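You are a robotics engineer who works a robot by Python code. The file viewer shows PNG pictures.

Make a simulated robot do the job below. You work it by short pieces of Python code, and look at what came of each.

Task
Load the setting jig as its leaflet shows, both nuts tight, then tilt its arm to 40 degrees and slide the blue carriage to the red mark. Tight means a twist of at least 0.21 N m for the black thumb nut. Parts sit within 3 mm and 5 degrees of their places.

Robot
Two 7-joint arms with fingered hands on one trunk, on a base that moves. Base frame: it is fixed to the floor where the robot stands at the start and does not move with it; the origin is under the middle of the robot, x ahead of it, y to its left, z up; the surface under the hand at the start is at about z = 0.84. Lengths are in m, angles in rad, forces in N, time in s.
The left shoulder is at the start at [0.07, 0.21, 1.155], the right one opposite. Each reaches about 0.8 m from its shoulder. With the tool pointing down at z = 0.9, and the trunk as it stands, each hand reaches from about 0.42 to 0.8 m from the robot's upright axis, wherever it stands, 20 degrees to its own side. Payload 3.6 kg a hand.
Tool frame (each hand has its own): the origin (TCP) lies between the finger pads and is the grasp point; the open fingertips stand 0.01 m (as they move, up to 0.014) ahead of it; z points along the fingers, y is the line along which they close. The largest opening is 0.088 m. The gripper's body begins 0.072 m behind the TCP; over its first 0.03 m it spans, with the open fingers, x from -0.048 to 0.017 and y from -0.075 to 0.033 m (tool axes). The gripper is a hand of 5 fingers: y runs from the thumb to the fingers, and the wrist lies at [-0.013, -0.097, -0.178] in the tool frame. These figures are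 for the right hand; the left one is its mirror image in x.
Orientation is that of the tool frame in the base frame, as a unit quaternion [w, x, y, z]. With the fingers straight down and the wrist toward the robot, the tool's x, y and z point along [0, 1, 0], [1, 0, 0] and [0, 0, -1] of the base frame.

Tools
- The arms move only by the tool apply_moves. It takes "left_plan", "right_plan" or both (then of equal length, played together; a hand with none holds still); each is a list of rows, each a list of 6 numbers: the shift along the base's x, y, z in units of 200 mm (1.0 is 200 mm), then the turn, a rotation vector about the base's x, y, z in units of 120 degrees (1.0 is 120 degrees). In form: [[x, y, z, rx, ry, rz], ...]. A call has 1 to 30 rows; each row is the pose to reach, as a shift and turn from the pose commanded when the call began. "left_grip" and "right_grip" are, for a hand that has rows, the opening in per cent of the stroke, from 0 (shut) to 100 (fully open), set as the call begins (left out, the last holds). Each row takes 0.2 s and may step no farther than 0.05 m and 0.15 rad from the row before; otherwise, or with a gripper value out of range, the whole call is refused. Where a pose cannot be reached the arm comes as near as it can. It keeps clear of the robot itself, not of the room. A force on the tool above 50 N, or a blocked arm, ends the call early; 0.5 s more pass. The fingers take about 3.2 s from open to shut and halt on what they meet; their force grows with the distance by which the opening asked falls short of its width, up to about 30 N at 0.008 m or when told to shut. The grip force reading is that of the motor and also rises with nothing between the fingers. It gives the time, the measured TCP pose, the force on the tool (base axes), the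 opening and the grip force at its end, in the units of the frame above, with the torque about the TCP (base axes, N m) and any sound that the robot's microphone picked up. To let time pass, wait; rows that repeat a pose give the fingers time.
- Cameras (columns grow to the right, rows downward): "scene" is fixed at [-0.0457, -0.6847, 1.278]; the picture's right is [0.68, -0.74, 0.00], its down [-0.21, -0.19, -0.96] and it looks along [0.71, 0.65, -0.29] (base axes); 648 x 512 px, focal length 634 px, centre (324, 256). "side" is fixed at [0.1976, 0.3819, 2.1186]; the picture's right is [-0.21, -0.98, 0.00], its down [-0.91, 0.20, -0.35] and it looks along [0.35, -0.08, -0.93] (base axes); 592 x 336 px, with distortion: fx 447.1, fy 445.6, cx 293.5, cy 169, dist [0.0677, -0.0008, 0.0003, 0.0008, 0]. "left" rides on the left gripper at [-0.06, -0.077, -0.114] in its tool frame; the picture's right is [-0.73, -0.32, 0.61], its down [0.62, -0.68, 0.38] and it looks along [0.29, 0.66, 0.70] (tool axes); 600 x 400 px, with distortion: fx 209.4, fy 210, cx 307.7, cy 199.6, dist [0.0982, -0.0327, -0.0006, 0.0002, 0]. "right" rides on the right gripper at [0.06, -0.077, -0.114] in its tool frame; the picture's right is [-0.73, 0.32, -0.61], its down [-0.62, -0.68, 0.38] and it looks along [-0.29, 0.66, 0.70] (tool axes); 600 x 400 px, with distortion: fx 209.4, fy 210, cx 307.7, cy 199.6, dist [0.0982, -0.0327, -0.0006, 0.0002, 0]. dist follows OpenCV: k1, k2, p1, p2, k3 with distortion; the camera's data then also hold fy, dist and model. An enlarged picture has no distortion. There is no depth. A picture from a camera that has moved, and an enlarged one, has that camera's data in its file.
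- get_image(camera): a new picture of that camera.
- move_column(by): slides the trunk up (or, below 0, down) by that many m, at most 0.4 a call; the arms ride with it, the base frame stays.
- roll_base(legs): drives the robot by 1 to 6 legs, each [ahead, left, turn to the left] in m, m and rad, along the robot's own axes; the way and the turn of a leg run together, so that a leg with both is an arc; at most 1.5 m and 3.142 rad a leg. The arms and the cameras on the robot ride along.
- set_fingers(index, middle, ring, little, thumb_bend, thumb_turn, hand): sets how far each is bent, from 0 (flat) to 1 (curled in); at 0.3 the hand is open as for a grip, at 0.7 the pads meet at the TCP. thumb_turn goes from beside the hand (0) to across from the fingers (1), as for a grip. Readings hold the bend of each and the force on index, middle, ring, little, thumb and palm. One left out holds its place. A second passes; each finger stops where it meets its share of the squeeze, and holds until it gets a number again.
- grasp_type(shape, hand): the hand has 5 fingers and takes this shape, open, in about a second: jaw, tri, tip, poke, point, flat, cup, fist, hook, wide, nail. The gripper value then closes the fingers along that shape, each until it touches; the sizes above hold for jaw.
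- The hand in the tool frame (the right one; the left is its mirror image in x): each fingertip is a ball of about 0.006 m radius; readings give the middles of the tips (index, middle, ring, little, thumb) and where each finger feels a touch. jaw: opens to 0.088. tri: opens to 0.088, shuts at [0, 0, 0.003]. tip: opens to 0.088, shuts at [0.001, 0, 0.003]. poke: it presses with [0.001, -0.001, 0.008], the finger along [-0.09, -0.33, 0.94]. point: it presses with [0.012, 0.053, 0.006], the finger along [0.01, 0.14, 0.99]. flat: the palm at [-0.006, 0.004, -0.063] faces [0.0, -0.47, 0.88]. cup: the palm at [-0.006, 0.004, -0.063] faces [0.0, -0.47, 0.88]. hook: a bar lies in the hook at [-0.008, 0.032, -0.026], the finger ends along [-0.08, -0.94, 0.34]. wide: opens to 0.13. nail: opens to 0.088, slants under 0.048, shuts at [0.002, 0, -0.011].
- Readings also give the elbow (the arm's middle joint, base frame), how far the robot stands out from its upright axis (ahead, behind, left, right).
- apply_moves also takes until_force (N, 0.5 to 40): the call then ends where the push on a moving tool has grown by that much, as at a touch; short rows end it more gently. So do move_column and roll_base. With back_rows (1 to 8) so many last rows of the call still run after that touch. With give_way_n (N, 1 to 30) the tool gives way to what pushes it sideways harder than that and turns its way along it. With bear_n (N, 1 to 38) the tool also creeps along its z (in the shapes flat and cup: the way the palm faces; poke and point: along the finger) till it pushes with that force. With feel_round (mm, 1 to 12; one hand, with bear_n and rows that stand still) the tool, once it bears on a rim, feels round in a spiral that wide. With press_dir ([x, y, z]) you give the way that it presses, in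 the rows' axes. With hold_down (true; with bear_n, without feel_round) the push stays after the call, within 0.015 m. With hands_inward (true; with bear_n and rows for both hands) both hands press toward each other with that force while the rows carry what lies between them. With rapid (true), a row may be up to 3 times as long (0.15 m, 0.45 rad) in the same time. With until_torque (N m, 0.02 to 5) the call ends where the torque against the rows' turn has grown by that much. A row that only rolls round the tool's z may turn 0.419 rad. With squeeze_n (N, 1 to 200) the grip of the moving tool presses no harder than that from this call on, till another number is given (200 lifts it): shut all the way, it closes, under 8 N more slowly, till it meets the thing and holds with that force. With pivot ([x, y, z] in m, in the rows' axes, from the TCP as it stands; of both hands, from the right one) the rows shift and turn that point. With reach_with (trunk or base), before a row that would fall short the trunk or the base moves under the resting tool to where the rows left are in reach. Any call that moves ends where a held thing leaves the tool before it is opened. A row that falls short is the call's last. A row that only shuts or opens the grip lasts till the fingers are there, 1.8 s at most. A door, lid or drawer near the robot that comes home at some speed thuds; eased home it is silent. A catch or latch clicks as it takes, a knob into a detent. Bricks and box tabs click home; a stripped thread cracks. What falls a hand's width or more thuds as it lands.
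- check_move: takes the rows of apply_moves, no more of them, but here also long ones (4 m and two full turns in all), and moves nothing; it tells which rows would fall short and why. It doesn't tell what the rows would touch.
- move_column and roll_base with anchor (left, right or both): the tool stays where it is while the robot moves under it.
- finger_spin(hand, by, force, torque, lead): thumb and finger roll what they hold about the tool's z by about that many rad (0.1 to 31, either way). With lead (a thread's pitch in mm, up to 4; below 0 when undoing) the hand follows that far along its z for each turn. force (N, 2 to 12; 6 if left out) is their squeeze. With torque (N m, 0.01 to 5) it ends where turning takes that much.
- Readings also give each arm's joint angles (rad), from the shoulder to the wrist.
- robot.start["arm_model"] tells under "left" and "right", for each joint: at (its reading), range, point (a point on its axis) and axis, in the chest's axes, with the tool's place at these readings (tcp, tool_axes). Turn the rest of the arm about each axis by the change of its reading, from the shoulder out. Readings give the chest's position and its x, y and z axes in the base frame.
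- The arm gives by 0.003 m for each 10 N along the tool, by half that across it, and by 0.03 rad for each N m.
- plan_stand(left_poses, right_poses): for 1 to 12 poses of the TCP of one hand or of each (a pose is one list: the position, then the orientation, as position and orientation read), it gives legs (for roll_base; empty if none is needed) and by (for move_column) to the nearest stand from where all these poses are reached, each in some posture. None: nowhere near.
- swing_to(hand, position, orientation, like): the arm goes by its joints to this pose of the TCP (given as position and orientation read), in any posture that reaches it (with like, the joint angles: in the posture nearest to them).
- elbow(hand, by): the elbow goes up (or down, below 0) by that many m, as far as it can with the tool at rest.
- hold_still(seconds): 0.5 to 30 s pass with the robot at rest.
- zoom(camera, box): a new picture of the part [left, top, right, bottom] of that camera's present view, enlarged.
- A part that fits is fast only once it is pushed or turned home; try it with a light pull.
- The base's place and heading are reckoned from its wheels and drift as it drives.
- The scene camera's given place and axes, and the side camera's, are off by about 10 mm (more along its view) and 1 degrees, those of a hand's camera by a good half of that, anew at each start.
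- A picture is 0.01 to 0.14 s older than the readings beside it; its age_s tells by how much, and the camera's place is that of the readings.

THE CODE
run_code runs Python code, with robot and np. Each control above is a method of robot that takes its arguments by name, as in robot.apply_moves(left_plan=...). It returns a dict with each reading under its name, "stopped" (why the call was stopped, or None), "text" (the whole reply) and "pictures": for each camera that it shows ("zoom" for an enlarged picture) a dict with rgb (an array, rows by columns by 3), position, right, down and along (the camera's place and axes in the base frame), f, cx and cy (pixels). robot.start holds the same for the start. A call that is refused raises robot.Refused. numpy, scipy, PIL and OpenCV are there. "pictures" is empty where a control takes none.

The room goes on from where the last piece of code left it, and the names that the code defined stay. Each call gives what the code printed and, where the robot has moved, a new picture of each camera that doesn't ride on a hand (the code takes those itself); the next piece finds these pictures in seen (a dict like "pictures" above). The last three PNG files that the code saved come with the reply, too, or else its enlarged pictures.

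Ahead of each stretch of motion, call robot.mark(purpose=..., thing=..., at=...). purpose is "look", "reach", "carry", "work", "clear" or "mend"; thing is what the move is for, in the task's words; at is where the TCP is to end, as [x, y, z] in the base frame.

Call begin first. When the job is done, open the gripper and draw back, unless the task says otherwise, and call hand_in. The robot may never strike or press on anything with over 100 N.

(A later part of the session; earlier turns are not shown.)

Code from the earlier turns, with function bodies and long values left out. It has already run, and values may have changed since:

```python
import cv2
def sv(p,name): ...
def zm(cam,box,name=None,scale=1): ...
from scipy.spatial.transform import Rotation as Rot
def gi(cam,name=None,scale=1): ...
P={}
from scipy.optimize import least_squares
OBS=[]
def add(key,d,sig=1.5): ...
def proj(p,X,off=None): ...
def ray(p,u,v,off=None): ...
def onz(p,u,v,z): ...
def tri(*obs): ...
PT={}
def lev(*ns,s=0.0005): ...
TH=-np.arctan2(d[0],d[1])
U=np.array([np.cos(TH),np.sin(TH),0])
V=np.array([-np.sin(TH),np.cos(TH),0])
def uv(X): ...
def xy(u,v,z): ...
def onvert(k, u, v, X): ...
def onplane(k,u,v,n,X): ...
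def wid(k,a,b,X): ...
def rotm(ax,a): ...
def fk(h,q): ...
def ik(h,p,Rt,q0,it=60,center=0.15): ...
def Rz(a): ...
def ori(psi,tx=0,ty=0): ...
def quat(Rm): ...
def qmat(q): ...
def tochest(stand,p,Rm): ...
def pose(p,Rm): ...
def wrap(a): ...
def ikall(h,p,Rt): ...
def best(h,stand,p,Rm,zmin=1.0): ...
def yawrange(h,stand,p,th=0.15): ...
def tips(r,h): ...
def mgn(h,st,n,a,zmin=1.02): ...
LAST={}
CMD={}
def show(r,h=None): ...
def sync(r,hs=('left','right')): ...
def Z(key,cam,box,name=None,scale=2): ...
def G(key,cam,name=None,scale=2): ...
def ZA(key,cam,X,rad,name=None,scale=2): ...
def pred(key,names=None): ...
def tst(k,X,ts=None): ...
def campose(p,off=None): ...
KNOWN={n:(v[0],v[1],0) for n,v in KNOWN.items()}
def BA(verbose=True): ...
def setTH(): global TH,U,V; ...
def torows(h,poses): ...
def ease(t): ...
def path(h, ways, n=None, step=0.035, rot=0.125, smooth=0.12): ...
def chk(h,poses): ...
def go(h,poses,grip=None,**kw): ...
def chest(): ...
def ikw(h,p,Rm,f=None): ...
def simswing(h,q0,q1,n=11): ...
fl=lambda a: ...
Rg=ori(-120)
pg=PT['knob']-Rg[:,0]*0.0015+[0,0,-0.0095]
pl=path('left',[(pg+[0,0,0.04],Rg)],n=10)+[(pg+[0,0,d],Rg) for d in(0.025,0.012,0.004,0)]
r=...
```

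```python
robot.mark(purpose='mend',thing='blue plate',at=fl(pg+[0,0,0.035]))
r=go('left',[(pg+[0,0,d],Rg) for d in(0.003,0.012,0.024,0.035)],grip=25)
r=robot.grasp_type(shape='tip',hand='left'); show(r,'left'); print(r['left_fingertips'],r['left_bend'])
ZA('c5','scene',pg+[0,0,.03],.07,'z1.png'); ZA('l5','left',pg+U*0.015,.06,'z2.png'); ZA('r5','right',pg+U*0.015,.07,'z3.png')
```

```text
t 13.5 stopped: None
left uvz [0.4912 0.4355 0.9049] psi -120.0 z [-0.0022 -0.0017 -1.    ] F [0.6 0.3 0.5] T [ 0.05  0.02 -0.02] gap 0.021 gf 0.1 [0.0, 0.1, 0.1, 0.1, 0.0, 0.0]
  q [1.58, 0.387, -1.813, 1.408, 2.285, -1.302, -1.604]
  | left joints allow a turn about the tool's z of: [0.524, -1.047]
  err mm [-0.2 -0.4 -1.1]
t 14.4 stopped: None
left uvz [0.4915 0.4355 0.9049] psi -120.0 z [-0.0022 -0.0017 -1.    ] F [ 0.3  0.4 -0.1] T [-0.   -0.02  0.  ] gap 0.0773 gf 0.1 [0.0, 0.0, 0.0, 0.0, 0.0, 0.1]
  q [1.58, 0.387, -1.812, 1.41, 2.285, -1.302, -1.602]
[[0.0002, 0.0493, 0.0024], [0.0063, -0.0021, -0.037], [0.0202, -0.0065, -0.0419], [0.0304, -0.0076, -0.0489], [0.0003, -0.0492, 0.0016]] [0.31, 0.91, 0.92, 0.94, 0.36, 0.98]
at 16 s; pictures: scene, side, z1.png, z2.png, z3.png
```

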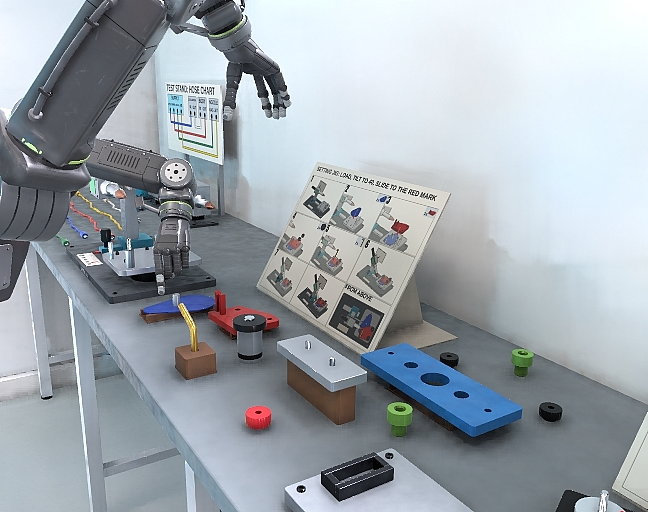

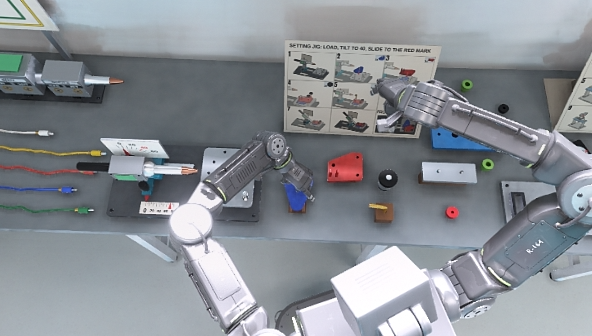

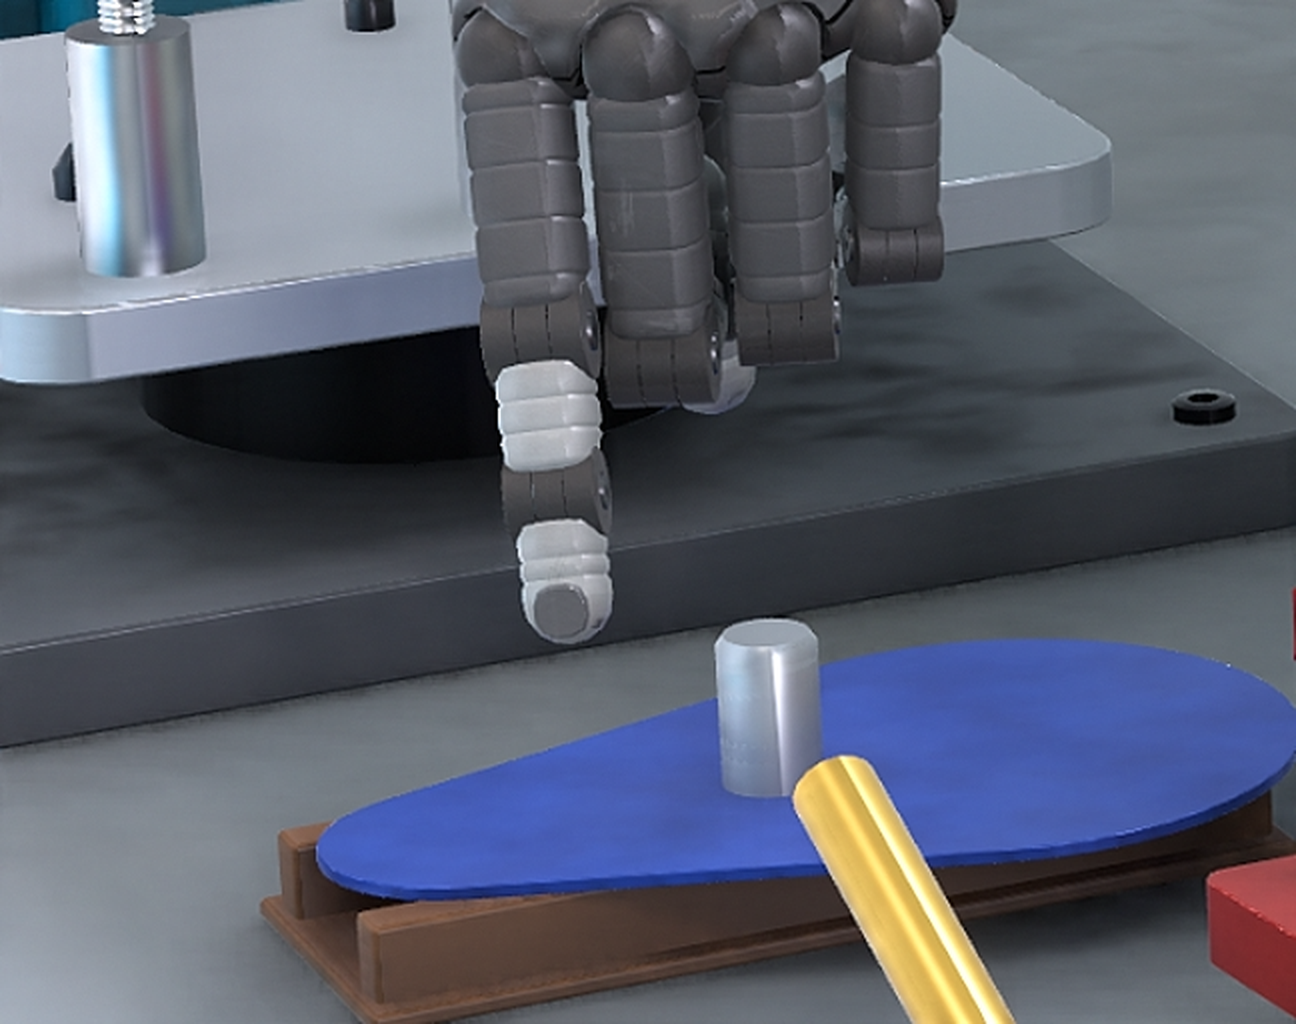

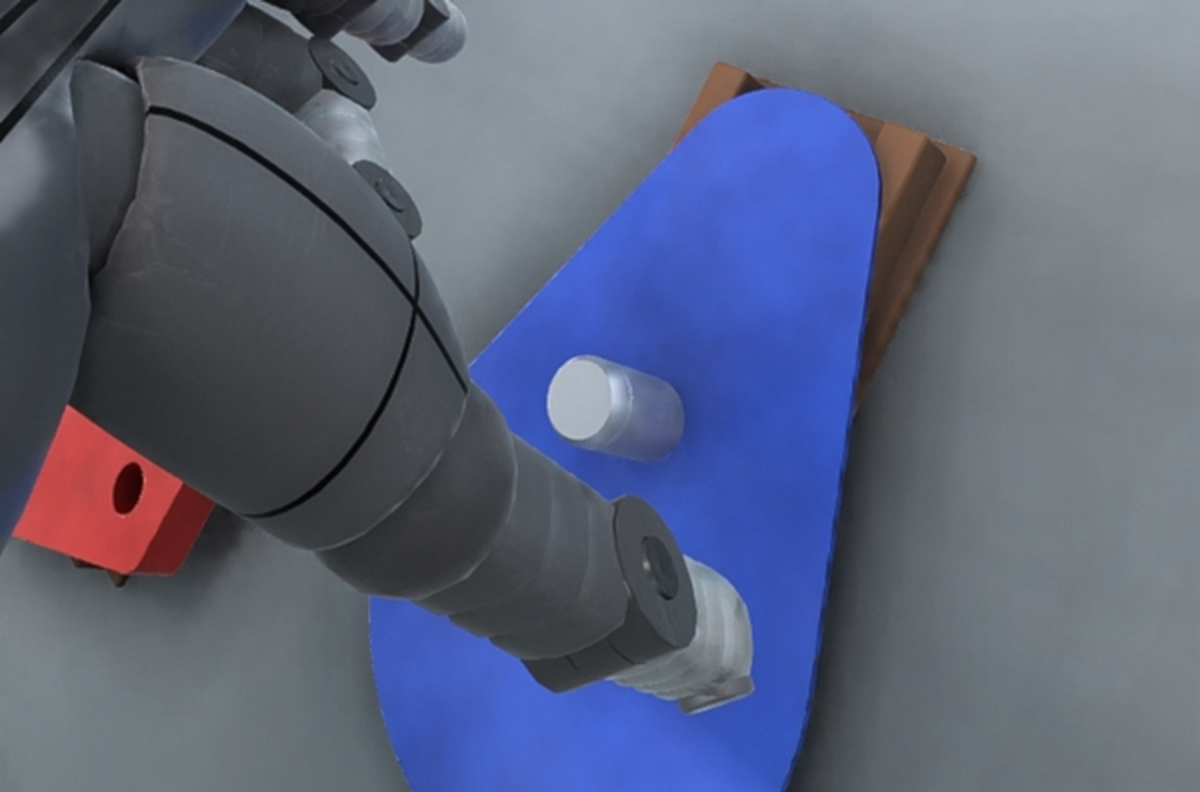

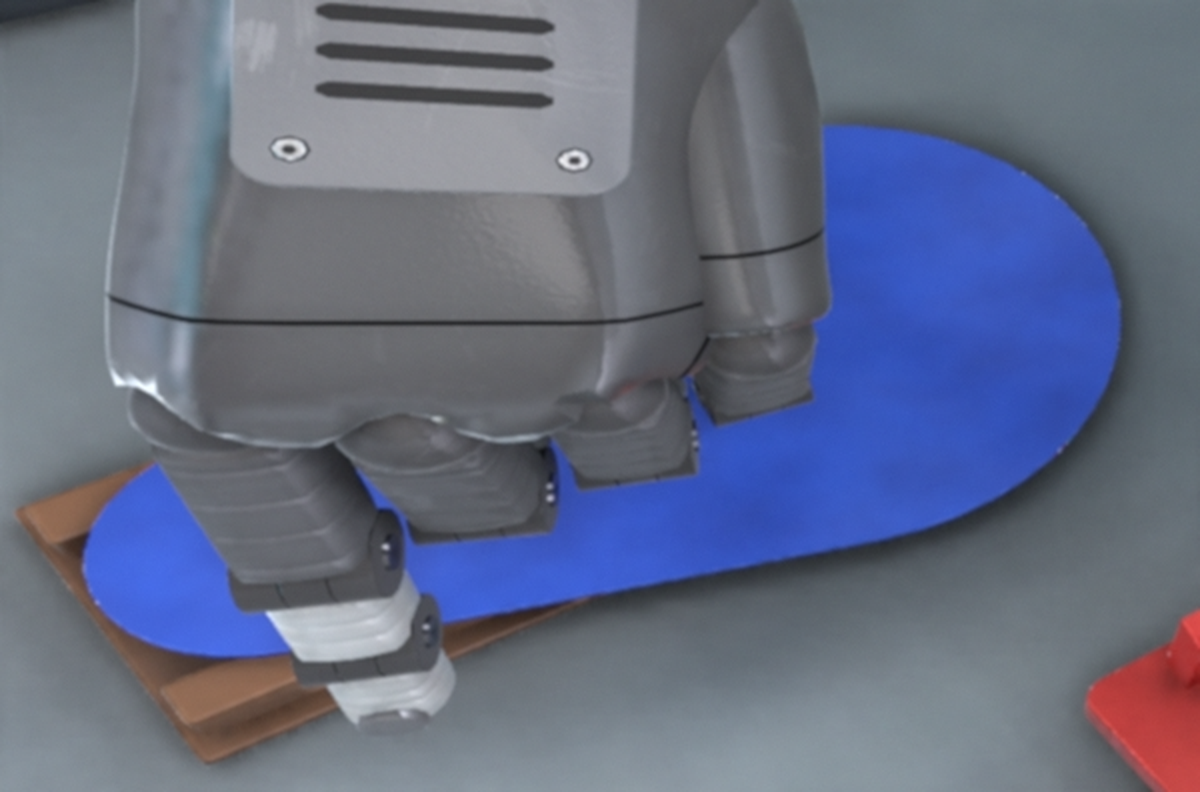

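```python
add('c5',dict(knob2=(765,632),J_fr=(1203,401))); add('l5',dict(knob2=(579,400),hT=(128,488)),2)
print(proj('c5',tips(LAST,'left')),proj('l5',tips(LAST,'left')))
for n,x in zip(['li5','lm5','lr5','ll5','lt5'],tips(LAST,'left')): KNOWN[n]=(x,0.0007,1)
add('c5',dict(li5=(567,599)),3); add('l5',dict(li5=(437,33)),3)
BA(['knob','knob2','p_top','studF'])
def blue_edge(key,st=6):
    p=P[key]; im=cv2.resize(p['rgb'].astype(np.uint8),None,fx=2,fy=2,interpolation=cv2.INTER_CUBIC).astype(float)
    s=(im[...,2]-im[...,0])/(im[...,2]+20)
    m=((s>0.33)&(im[...,2]-im[...,1]>35)).astype(np.uint8); m=cv2.morphologyEx(m,cv2.MORPH_OPEN,np.ones((3,3)))
    cs,_=cv2.findContours(m,cv2.RETR_EXTERNAL,cv2.CHAIN_APPROX_NONE); cc=np.vstack([c[:,0,:] for c in cs if len(c)>150])[::st]+0.5
    H,W=m.shape; return cc[(cc[:,0]>3)&(cc[:,1]>3)&(cc[:,0]<W-3)&(cc[:,1]<H-3)]
def rays(key,q):
    p=P[key]; c,Rm=campose(p); q=np.asarray(q)/p['scale']; d=np.c_[(q[:,0]-p['cx'])/p['f'],(q[:,1]-p['cy'])/p['f'],np.ones(len(q))]@Rm.T
    return c,d/np.linalg.norm(d,axis=1)[:,None]
def sd_egg(q,sh):
    a1,r1,a2,r2=sh  # wide centre at -a1, narrow at +a2 along x
    x=q[:,0]+a1; y=np.abs(q[:,1]); h=a1+a2; b=(r1-r2)/h; a=np.sqrt(1-b*b); kk=-b*y+a*x
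    return np.where(kk<0,np.hypot(x,y)-r1,np.where(kk>a*h,np.hypot(x-h,y)-r2,a*y+b*x-r1))
def inplane(c,d,o,Rm):
    t=((o-c)@Rm[:,2])/(d@Rm[:,2]); return ((c+d*t[:,None]-o)@Rm)[:,:2]
KH=0.022
rs=[rays(kk,blue_edge(kk)) for kk in('l_blue','l2_blue','l1_blue')]
f=lambda x:np.concatenate([sd_egg(inplane(c,d,PT['knob']-[0,0,KH],Rz(TH+x[4])),x[:4]) for c,d in rs])*1000
s=least_squares(f,[.032,.044,.044,.02,np.pi],loss='cauchy',f_scale=0.4); SH=s.x[:4]; print(SH,np.degrees(s.x[4]),np.median(np.abs(s.fun)))
PINS=['p_top','p_lf','p_rf','p_lm','p_rm','p_ln','p_rn']
pq=np.array([PT[n] for n in PINS])
g=lambda x:(sd_egg(((pq-[x[0],x[1],0])@Rz(TH+x[2]))[:,:2],SH)-x[3])*1000
s=least_squares(g,[*xy(.532,.654,0)[:2],0,.005]); BJ=np.array([s.x[0],s.x[1],pq[:,2].mean()-0.006]); print('target',uv(BJ),np.degrees(s.x[2]),s.x[3],s.fun)
def fitblue(keys,kn,o0,R0,free=True):
    rs=[rays(kk,blue_edge(kk)) for kk in keys]
    def mk(x): return o0+x[:3],Rot.from_rotvec(x[3:]).as_matrix()@R0
    def f(x):
        o,Rm=mk(x); r=[sd_egg(inplane(c,d,o-Rm[:,2]*0.0005,Rm),SH)*1000 for c,d in rs]
        for kk,u,v in kn: r+= [(proj(kk,o+Rm[:,2]*KH)-[u,v])/8]*40
        r.append(x[2:5]*(1 if free else 1e5)); return np.concatenate(r)
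    x=np.zeros(6)
    for fs in(4,1.5,0.6): s=least_squares(f,x,loss='cauchy',f_scale=fs,x_scale=[.001]*3+[.02]*3); x=s.x
    o,Rm=mk(x); print('plate',uv(o),'yaw',np.degrees(np.arctan2(Rm[:,0]@V,Rm[:,0]@U)),'normal',uv(Rm[:,2]),'med',np.median(np.abs(s.fun))); return o,Rm
o,Rb=fitblue(['l5','r5'],[('c5',765,632),('l5',579,400)],PT['knob2']-[0,0,KH],Rz(TH+np.pi))
```

```text
[[577.595  619.9256]
 [683.6386 223.2175]
 [790.1933 179.9984]
 [864.1397 128.9434]
 [719.2424 386.7581]] [[439.0347  45.6862]
 [319.1096 243.1033]
 [214.3967 331.1651]
 [107.6367 376.4074]
 [692.3905 640.3212]]
scene [ 0.0028 -0.0066 -0.0158  0.0089  0.0045 -0.0131] [0.0018 0.0014 0.002 ]
side [-0.0017  0.0028  0.0026  0.0048  0.0003  0.0057] [0.0028 0.0025 0.0016]
left [-0.0064 -0.0015  0.0014  0.0059  0.0019 -0.0062] [0.0004 0.0005 0.0005]
right [ 0.0041  0.0022 -0.0089  0.002   0.0004 -0.0106] [0.0012 0.0017 0.0009]
TS [array([ 0.0031,  0.0043, -0.0018])] cost 60.1 400 186
[]
knob [0.4932 0.4352 0.8786] [0.0003 0.0003 0.0006]
knob2 [0.5074 0.4361 0.8786] [0.0004 0.0005 0.0006]
p_top [0.6012 0.6546 0.9085] [0.0006 0.0006 0.0008]
studF [0.5221 0.5827 0.9624] [0.0004 0.0004 0.0006]
[0.0315 0.0443 0.0448 0.0201] 180.12467530299304 0.17809735674200258
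target [0.5327 0.6548 0.9018] -0.6829558509744694 0.004039439518793339 [-0.4568  0.2823  0.1394 -0.0116  0.3498  0.005  -0.3082]
plate [0.5076 0.4359 0.8563] yaw 179.43103714418442 normal [-0.0038  0.0029  1.    ] med 0.7121652667911871
at 16 s; pictures: none, as the robot has not moved
```

```python
OBS[:]=[o for o in OBS if o[1]!='li5']
for n in('li3','lm3'): KNOWN[n]=(KNOWN[n][0],0.0015,1)
BA(['knob2','studF'])
Rg=ori(-118); pg=PT['knob2']+Rg[:,0]*0.0005+[0,0,-0.0075]
robot.mark(purpose='reach',thing='blue plate',at=fl(pg))
pl=path('left',[(pg+[0,0,0.022],Rg),(pg,Rg)],n=10)
r=go('left',pl,grip=25); print(r['left_fingertips'])
ZA('c6','scene',pg+[0,0,.005],.035,'z1.png'); ZA('l6','left',pg,.03,'z2.png'); pred('l6',['knob2'])
print((PT['knob2']-r['left_position'])@qmat(r['left_orientation']))
```

```text
scene [ 0.0026 -0.007  -0.0143  0.009   0.0045 -0.0124] [0.002  0.0014 0.0022]
side [-0.0014  0.0017  0.0031  0.004   0.0004  0.0064] [0.0029 0.0025 0.0017]
left [-0.0071 -0.0023  0.0011  0.0053  0.0029 -0.0052] [0.0005 0.0005 0.0006]
right [ 0.0044  0.0022 -0.0091  0.0016 -0.0001 -0.01  ] [0.0012 0.0017 0.001 ]
TS [array([ 0.0031,  0.0047, -0.0019])] cost 54.0 393 183
[]
knob2 [0.5071 0.436  0.8797] [0.0004 0.0005 0.0007]
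studF [0.522  0.5826 0.9633] [0.0004 0.0004 0.0007]
t 18.6 stopped: None
left uvz [0.5073 0.4345 0.8719] psi -118.1 z [ 0.0002  0.002  -1.    ] F [-0.4  0.1  0.2] T [-0.01 -0.   -0.03] gap 0.0212 gf 0.1 [0.0, 0.1, 0.0, 0.1, 0.0, 0.1]
  q [1.518, 0.333, -1.827, 1.299, 2.264, -1.276, -1.646]
  | left joints allow a turn about the tool's z of: [0.524, -1.047]
  err mm [-0.2 -1.2 -0.3]
[[0.0006, 0.0174, 0.004], [0.0069, -0.003, -0.0401], [0.0214, -0.0056, -0.0474], [0.0318, -0.0076, -0.0516], [0.0, -0.017, 0.0021]]
l6 {'knob2': (551, 372)}
[-0.0009 -0.0012 -0.0078]
at 19 s; pictures: scene, side, z1.png, z2.png
```

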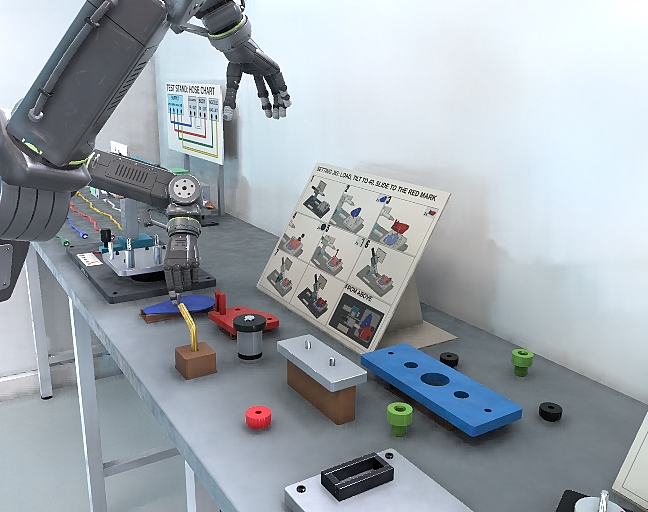

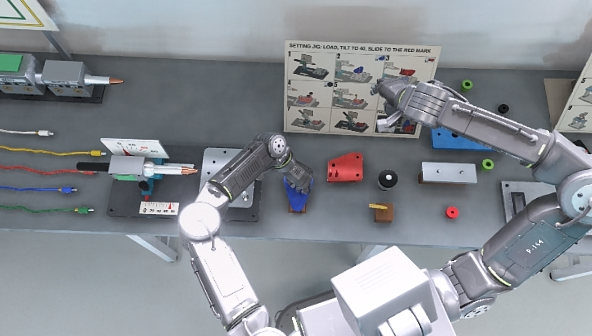

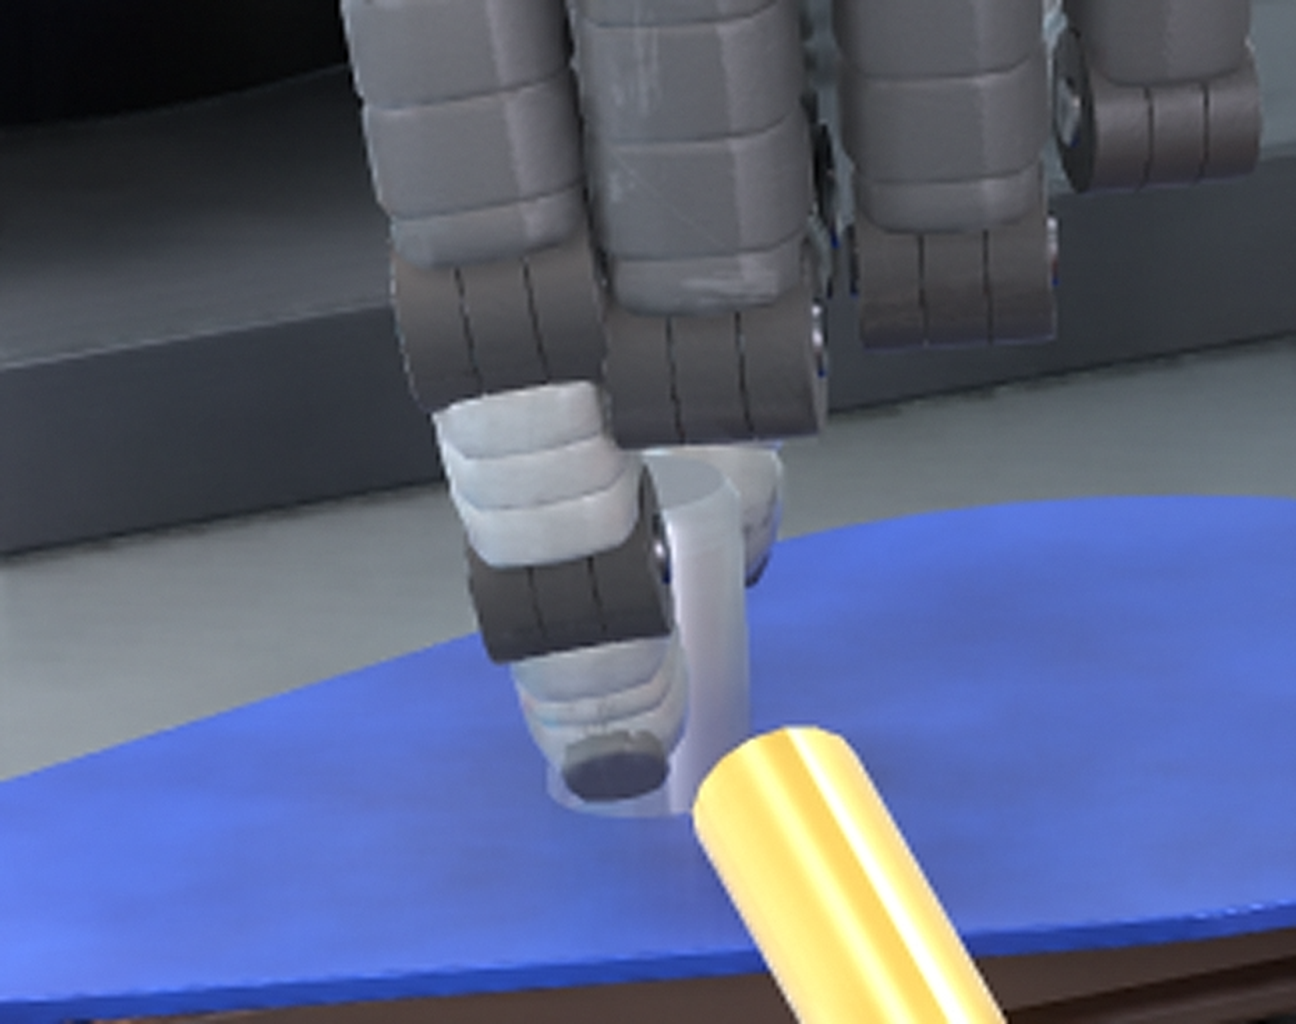

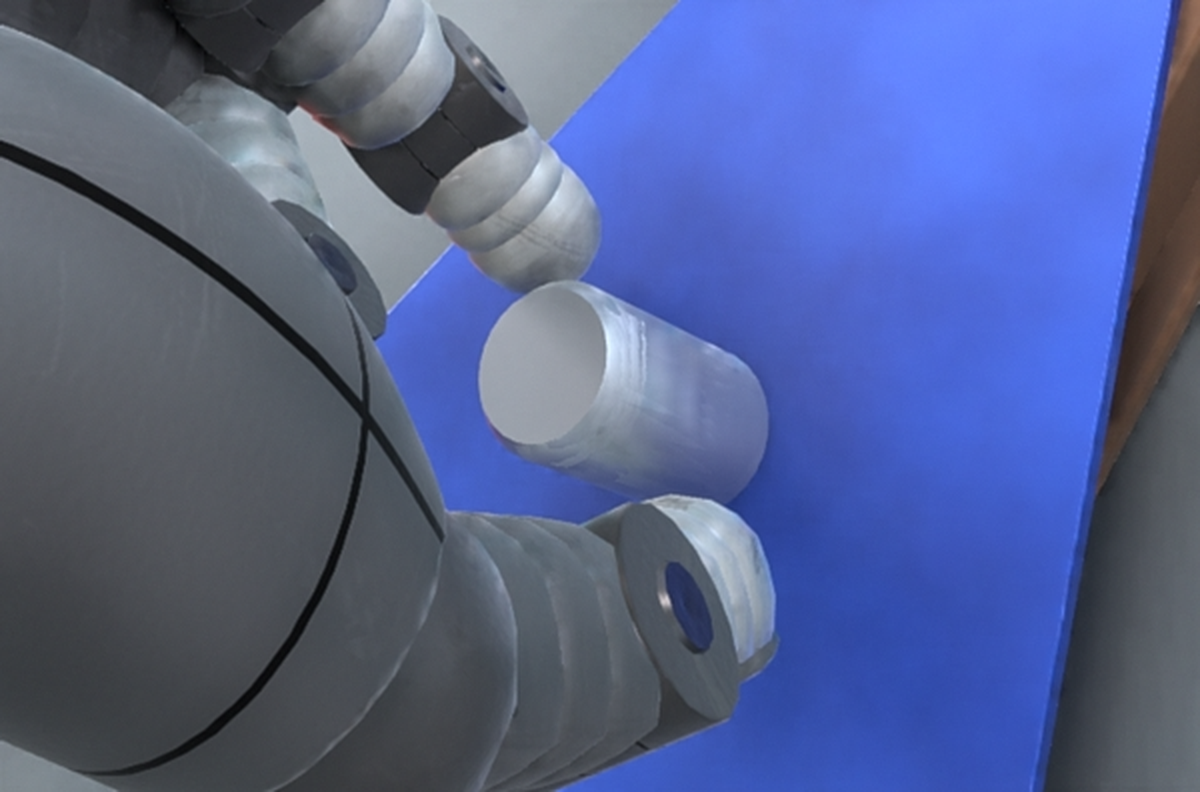

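```python
r=go('left',[CMD['left']],grip=0,squeeze_n=10); print(r['left_fingertips'])
ZA('l7a','left',pg,.03,'z1.png')
if r['left_finger_gap']>0.005:
    robot.mark(purpose='carry',thing='blue plate',at=fl(xy(.532,.654,.917)))
    r=go('left',[(pg+[0,0,d],Rg) for d in(0.003,0.008,0.016,0.024)]); print(r['left_fingertips'])
ZA('c7','scene',pg+[0,0,.02],.075,'z2.png'); ZA('l7','left',pg+[0,0,.0],.08,'z3.png'); R7=dict(LAST)
```

```text
t 20.0 stopped: None
left uvz [0.5072 0.4345 0.8715] psi -118.1 z [ 0.0002  0.002  -1.    ] F [-1.  -0.6  0.6] T [0.01 0.   0.  ] gap 0.0101 gf 10.3 [9.2, 0.0, 0.1, 0.1, 9.2, 0.0]
  q [1.517, 0.333, -1.827, 1.299, 2.264, -1.276, -1.646]
  | left_mean force: [-0.1, -0.15, 0.08]
  | left_touch: [[0.0009, 0.006, 0.003], -, -, -, [-0.0005, -0.0086, 0.0023]]
  | right_mean force: [0.17, -0.01, 0.22]
  | left joints allow a turn about the tool's z of: [0.524, -1.047]
  err mm [-0.3 -1.2 -0.7]
[[-0.0006, 0.0087, 0.0025], [0.0077, -0.0028, -0.0451], [0.0207, -0.006, -0.0499], [0.0302, -0.0058, -0.0553], [0.0001, -0.0122, 0.0014]]
t 21.7 stopped: stopped in row 4 (left hand): the held thing left the tool; the commanded pose is now the measured one
left uvz [0.5087 0.4353 0.8949] psi -118.1 z [ 0.0002  0.002  -1.    ] F [-0.3 -0.2 -0.1] T [-0.01  0.02 -0.02] gap 0.0048 gf 0.1 [0.0, 0.0, 0.0, 0.1, 0.1, 0.1]
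  q [1.553, 0.342, -1.82, 1.316, 2.285, -1.293, -1.627]
  | left joints allow a turn about the tool's z of: [0.524, -1.047]
  | stopped in row 4 (left hand): the held thing left the tool; the commanded pose is now the measured one
[[-0.0012, 0.0045, 0.0029], [0.0064, -0.0033, -0.0461], [0.0205, -0.0065, -0.0518], [0.0313, -0.0062, -0.0564], [-0.001, -0.0076, 0.0006]]
at 22 s; pictures: scene, side, z1.png, z2.png, z3.png
```

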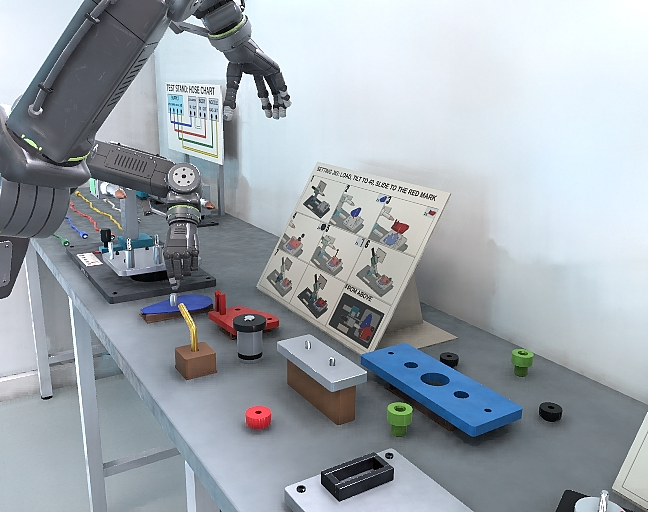

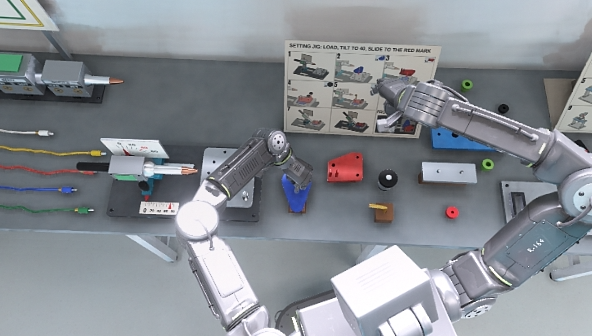

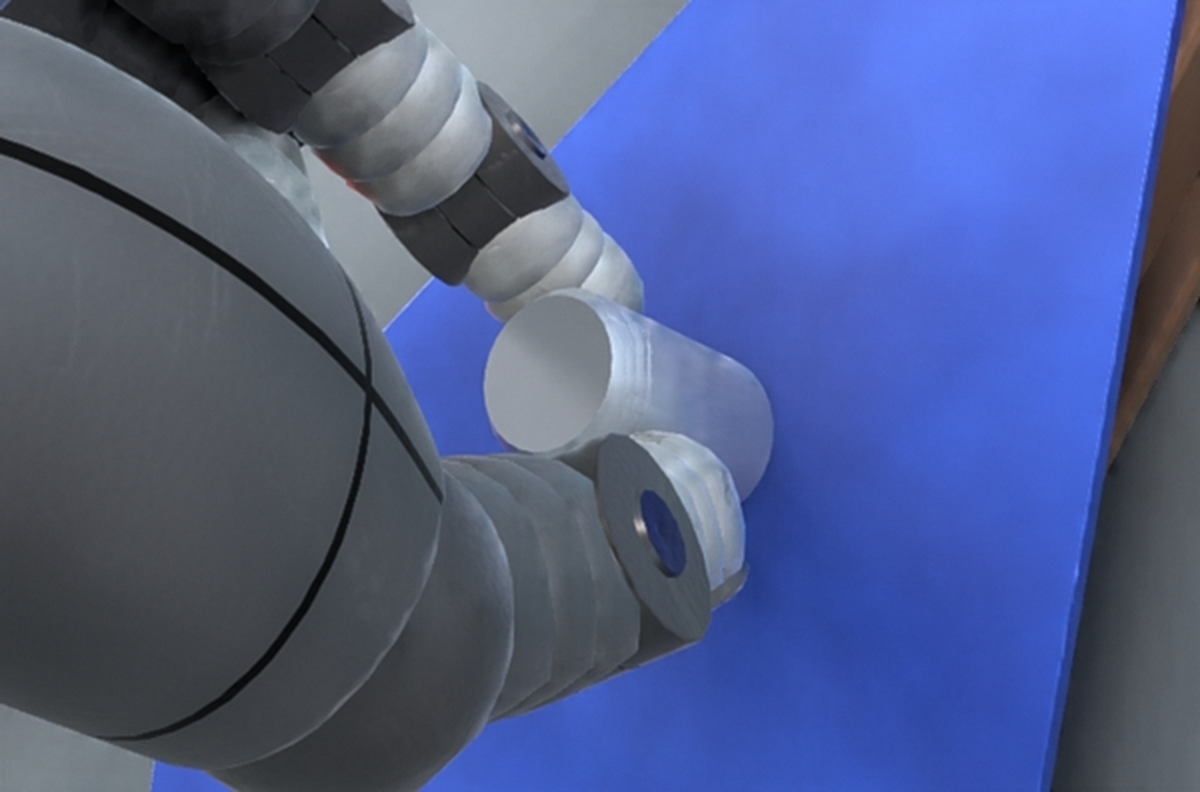

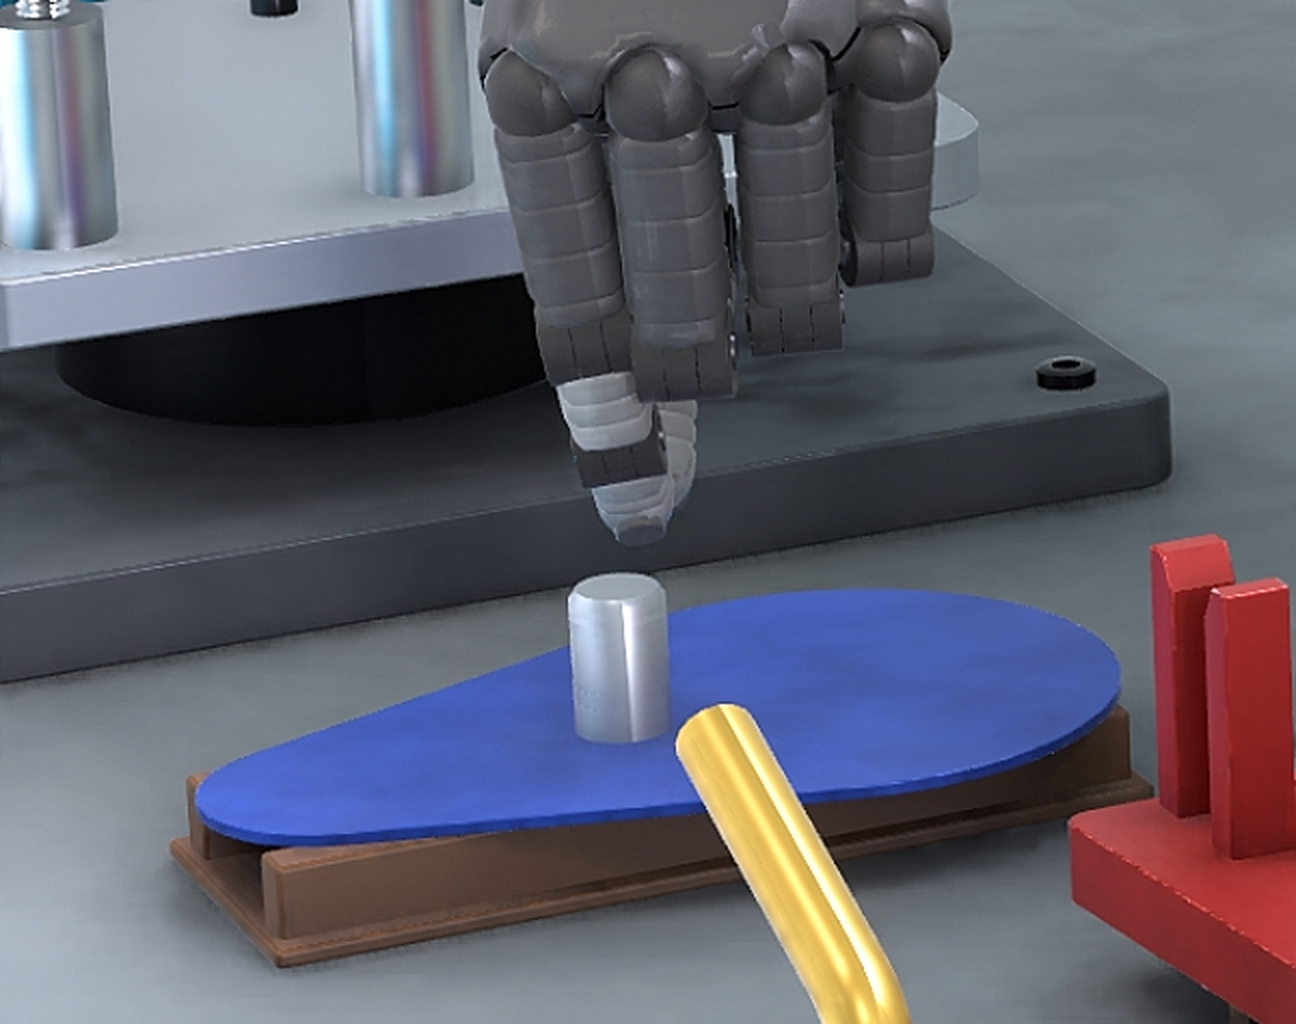

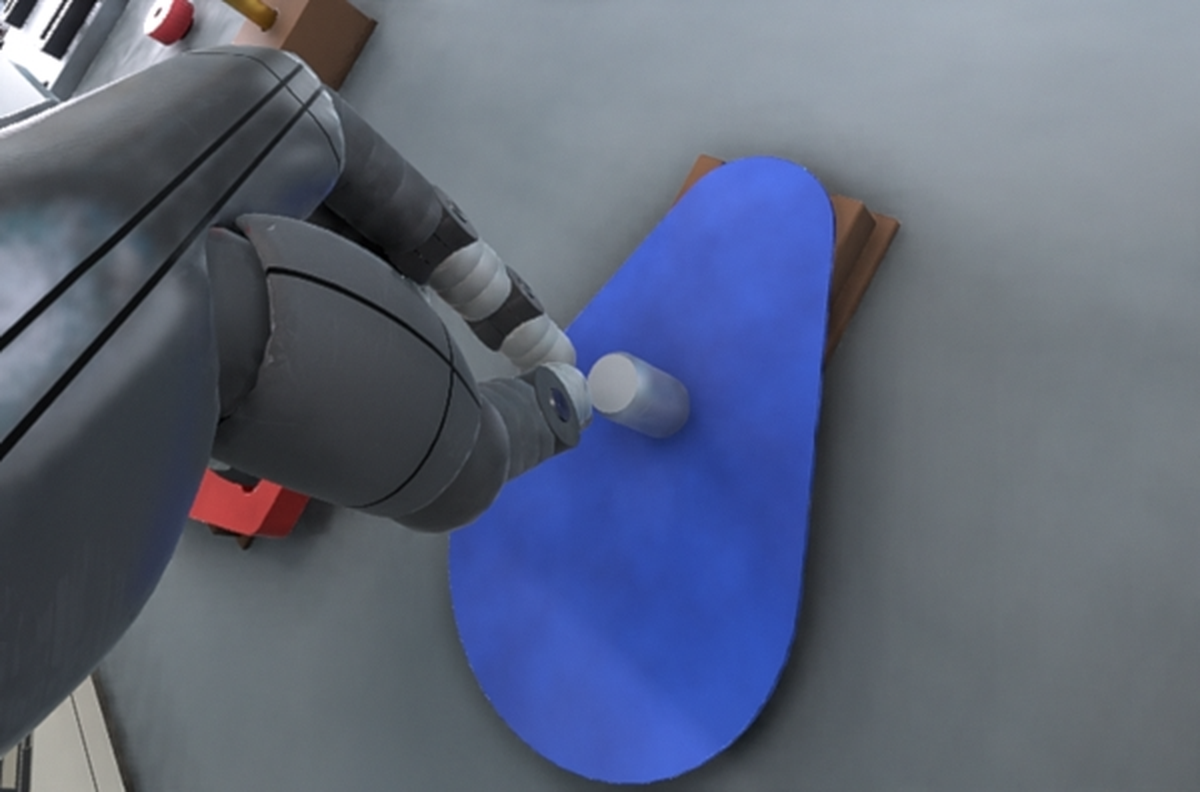

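```python
add('l6',dict(knob2=(542,366)),3)
add('c7',dict(knob3=(616,585),J_fr=(1066,365))); add('l7',dict(knob3=(612,384)),2)
BA(['knob2','knob3'])
o,Rb=fitblue(['l7'],[('c7',616,585),('l7',612,384)],PT['knob3']-[0,0,KH],Rz(TH+np.pi))
print((PT['knob3']-PT['knob2'])@Rg)
print(R7['text'])
```

```text
scene [ 0.0026 -0.0072 -0.0137  0.0089  0.0043 -0.0123] [0.0019 0.0014 0.0022]
side [-0.0012  0.0016  0.0035  0.0039  0.0003  0.0063] [0.0029 0.0025 0.0016]
left [-0.007  -0.0023  0.0012  0.0051  0.003  -0.0052] [0.0005 0.0005 0.0005]
right [ 0.0042  0.002  -0.009   0.0015 -0.0003 -0.0101] [0.0012 0.0017 0.001 ]
TS [array([ 0.0032,  0.0049, -0.0019])] cost 56.8 401 186
[]
knob2 [0.507  0.4356 0.8801] [0.0004 0.0005 0.0007]
knob3 [0.5029 0.4385 0.8802] [0.0004 0.0006 0.0007]
plate [0.5028 0.4383 0.858 ] yaw -177.28251721088782 normal [ 0.0032 -0.0096  0.9999] med 0.2256105398874414
[-0.0049 -0.0007 -0.0001]
time: 21.7
left_position: [0.6055, 0.2858, 0.8949]
left_orientation: [-0.001, 0.929, -0.37, 0.0]
left_contact_force: [-0.3, -0.1, -0.1]
left_wrist_torque: [0.0, 0.02, -0.02]
left_finger_gap: 0.0048
left_finger_force: 0.1
left_shape: tip
left_bend: [0.71, 0.98, 0.99, 1.0, 0.67, 1.0]
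left_finger forces: [0.0, 0.0, 0.0, 0.1, 0.1, 0.1]
left_fingertips: [[-0.0012, 0.0045, 0.0029], [0.0064, -0.0033, -0.0461], [0.0205, -0.0065, -0.0518], [0.0313, -0.0062, -0.0564], [-0.001, -0.0076, 0.0006]]
left_joint angles: [1.553, 0.342, -1.82, 1.316, 2.285, -1.293, -1.627]
left_elbow: [0.4742, 0.5435, 1.1456]
right_position: [0.6273, 0.0876, 1.2241]
right_orientation: [-0.001, 0.676, 0.737, 0.0]
right_contact_force: [-0.1, 0.8, 0.0]
right_wrist_torque: [0.0, -0.02, 0.04]
right_finger_gap: 0.0877
right_finger_force: 0.0
right_shape: jaw
right_bend: [0.3, 0.3, 0.3, 0.3, 0.3, 0.97]
right_finger forces: [0.0, 0.0, 0.1, 0.1, 0.0, 0.0]
right_fingertips: [[0.0049, 0.0493, 0.0017], [-0.0088, 0.0495, 0.0031], [-0.0234, 0.0505, -0.0002], [-0.0358, 0.0474, -0.016], [-0.0004, -0.05, 0.001]]
right_joint angles: [-0.272, 2.466, 0.738, 1.901, 1.967, -1.084, 0.915]
right_elbow: [0.3233, -0.1409, 1.3959]
left joints allow a turn about the tool's z of: [0.524, -1.047]
trunk travel left (down, up): [-0.694, 0.246]
robot x, y, heading: [0.1317, 0.2308, 0.086]
stands out: [0.616, 0.267, 0.359, 0.465]
chest position: [0.1374, 0.2297, 1.1586]
chest axes: [[0.9962, 0.0869, -0.0029], [-0.0869, 0.9962, 0.0005], [0.0029, -0.0003, 1.0]]
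stopped in row 4 (left hand): the held thing left the tool; the commanded pose is now the measured one
at 22 s; pictures: none, as the robot has not moved
```

```python
robot.mark(purpose='mend',thing='blue plate',at=fl(PT['knob3']-[0,0,0.009]))
r=robot.grasp_type(shape='tri',hand='left'); show(r,'left'); print(r['left_fingertips'],r['left_bend'])
r=robot.get_image(camera='left'); print(r['text'][:600])
ZA('c8','scene',pg+[0,0,.03],.06,'z1.png')
```

```text
t 22.6 stopped: None
left uvz [0.5087 0.4353 0.8948] psi -118.1 z [ 0.0002  0.002  -1.    ] F [ 0.4  0.1 -0.4] T [-0.04  0.03  0.02] gap 0.0796 gf 0.0 [0.0, 0.0, 0.0, 0.0, 0.0, 0.1]
  q [1.553, 0.342, -1.82, 1.316, 2.285, -1.293, -1.627]
[[-0.0059, 0.0454, 0.0037], [0.007, 0.0451, 0.0041], [0.0199, -0.0062, -0.0478], [0.0306, -0.007, -0.0525], [-0.0001, -0.0492, 0.0022]] [0.33, 0.36, 0.95, 0.96, 0.33, 0.98]
taken
at 23 s; pictures: scene, side, z1.png
```

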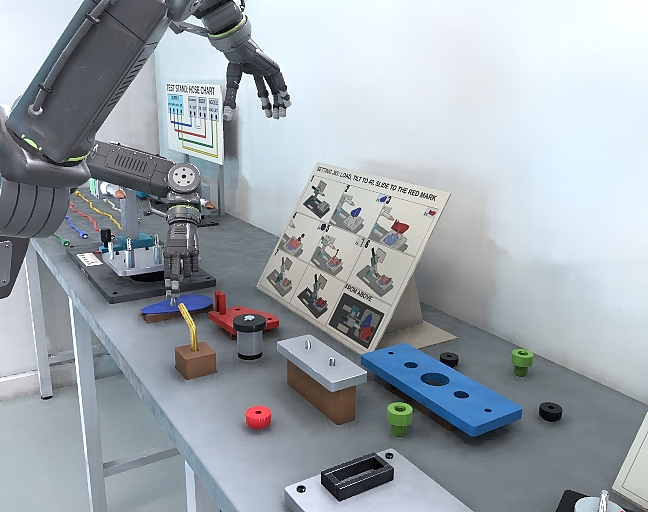

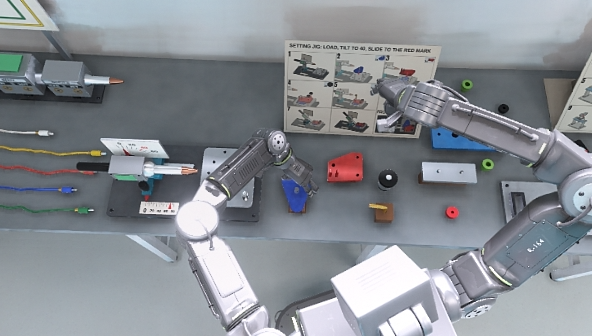

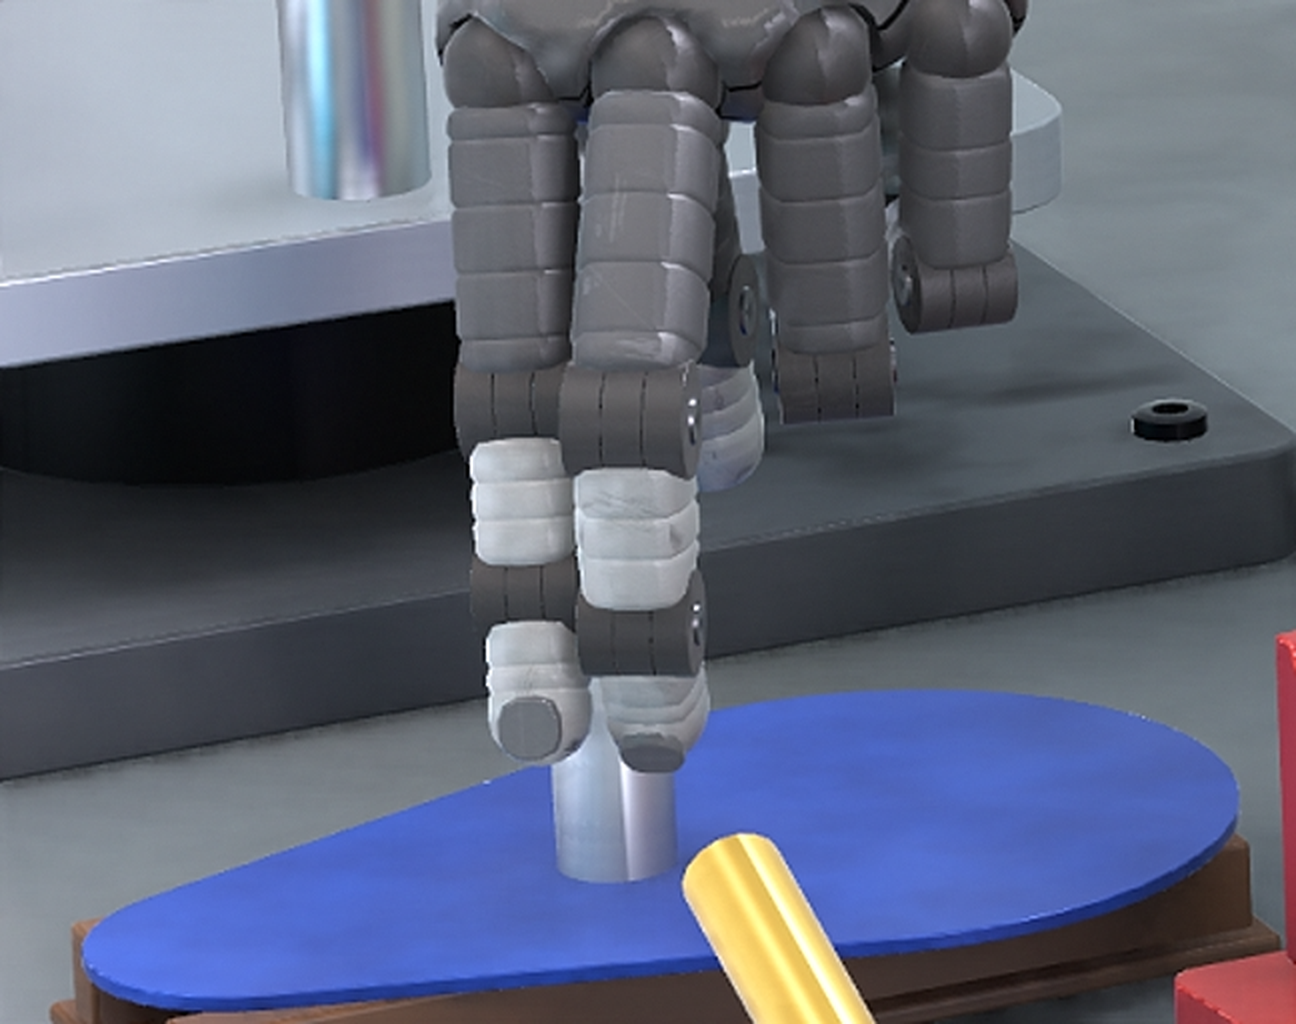

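```python
Rg=ori(-117); pg=PT['knob3']-Rg[:,0]*0.0005+[0,0,-0.009]
robot.mark(purpose='reach',thing='blue plate',at=fl(pg))
pl=path('left',[(pg+[0,0,0.02],Rg),(pg,Rg)],n=10)
r=go('left',pl,grip=24); print(r['left_fingertips'])
print((PT['knob3']-r['left_position'])@qmat(r['left_orientation']))
ZA('l9a','left',pg,.03,'z1.png')
r=go('left',[CMD['left']],grip=0,squeeze_n=6); print(r['left_fingertips'],r['left_bend'])
ZA('l9','left',pg,.03,'z2.png'); ZA('c9','scene',pg+[0,0,.005],.035,'z3.png')
```

```text
t 25.1 stopped: None
left uvz [0.5023 0.4377 0.8701] psi -117.4 z [-0.0018  0.0022 -1.    ] F [-0.4 -0.8  0.2] T [ 0.03  0.03 -0.02] gap 0.0197 gf 0.0 [0.0, 0.0, 0.0, 0.0, 0.0, 0.1]
  q [1.506, 0.358, -1.827, 1.326, 2.251, -1.257, -1.632]
  | left joints allow a turn about the tool's z of: [0.524, -1.047]
  err mm [-0.2 -1.1 -1.1]
[[-0.0077, 0.0161, 0.0033], [0.0063, 0.016, 0.0035], [0.0218, -0.0069, -0.0469], [0.0306, -0.007, -0.0525], [-0.0006, -0.0172, 0.0032]]
[ 0.0002 -0.0011 -0.0101]
t 27.0 stopped: None
left uvz [0.5023 0.4376 0.87  ] psi -117.4 z [ 0.0004  0.004  -1.    ] F [-0.3  0.6 -0.9] T [-0.04  0.02 -0.01] gap 0.0097 gf 4.1 [1.4, 1.6, 0.0, 0.0, 2.9, 0.0]
  q [1.506, 0.356, -1.827, 1.326, 2.251, -1.257, -1.632]
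  | left_mean force: [0.04, 0.14, 0.03]
  | left_touch: [[-0.0045, 0.0031, 0.0026], [0.0038, 0.0044, 0.0034], -, -, [-0.0005, -0.0082, 0.0017]]
  | right_mean force: [0.03, -0.17, -0.16]
  | left joints allow a turn about the tool's z of: [0.524, -1.047]
  err mm [-0.2 -1.1 -1.2]
[[-0.0073, 0.0057, 0.0033], [0.0065, 0.0078, 0.0031], [0.0211, -0.0062, -0.051], [0.0307, -0.0058, -0.0559], [0.0001, -0.0131, 0.0016]] [0.7, 0.68, 0.98, 0.99, 0.63, 1.0]
at 27 s; pictures: scene, side, z1.png, z2.png, z3.png
```

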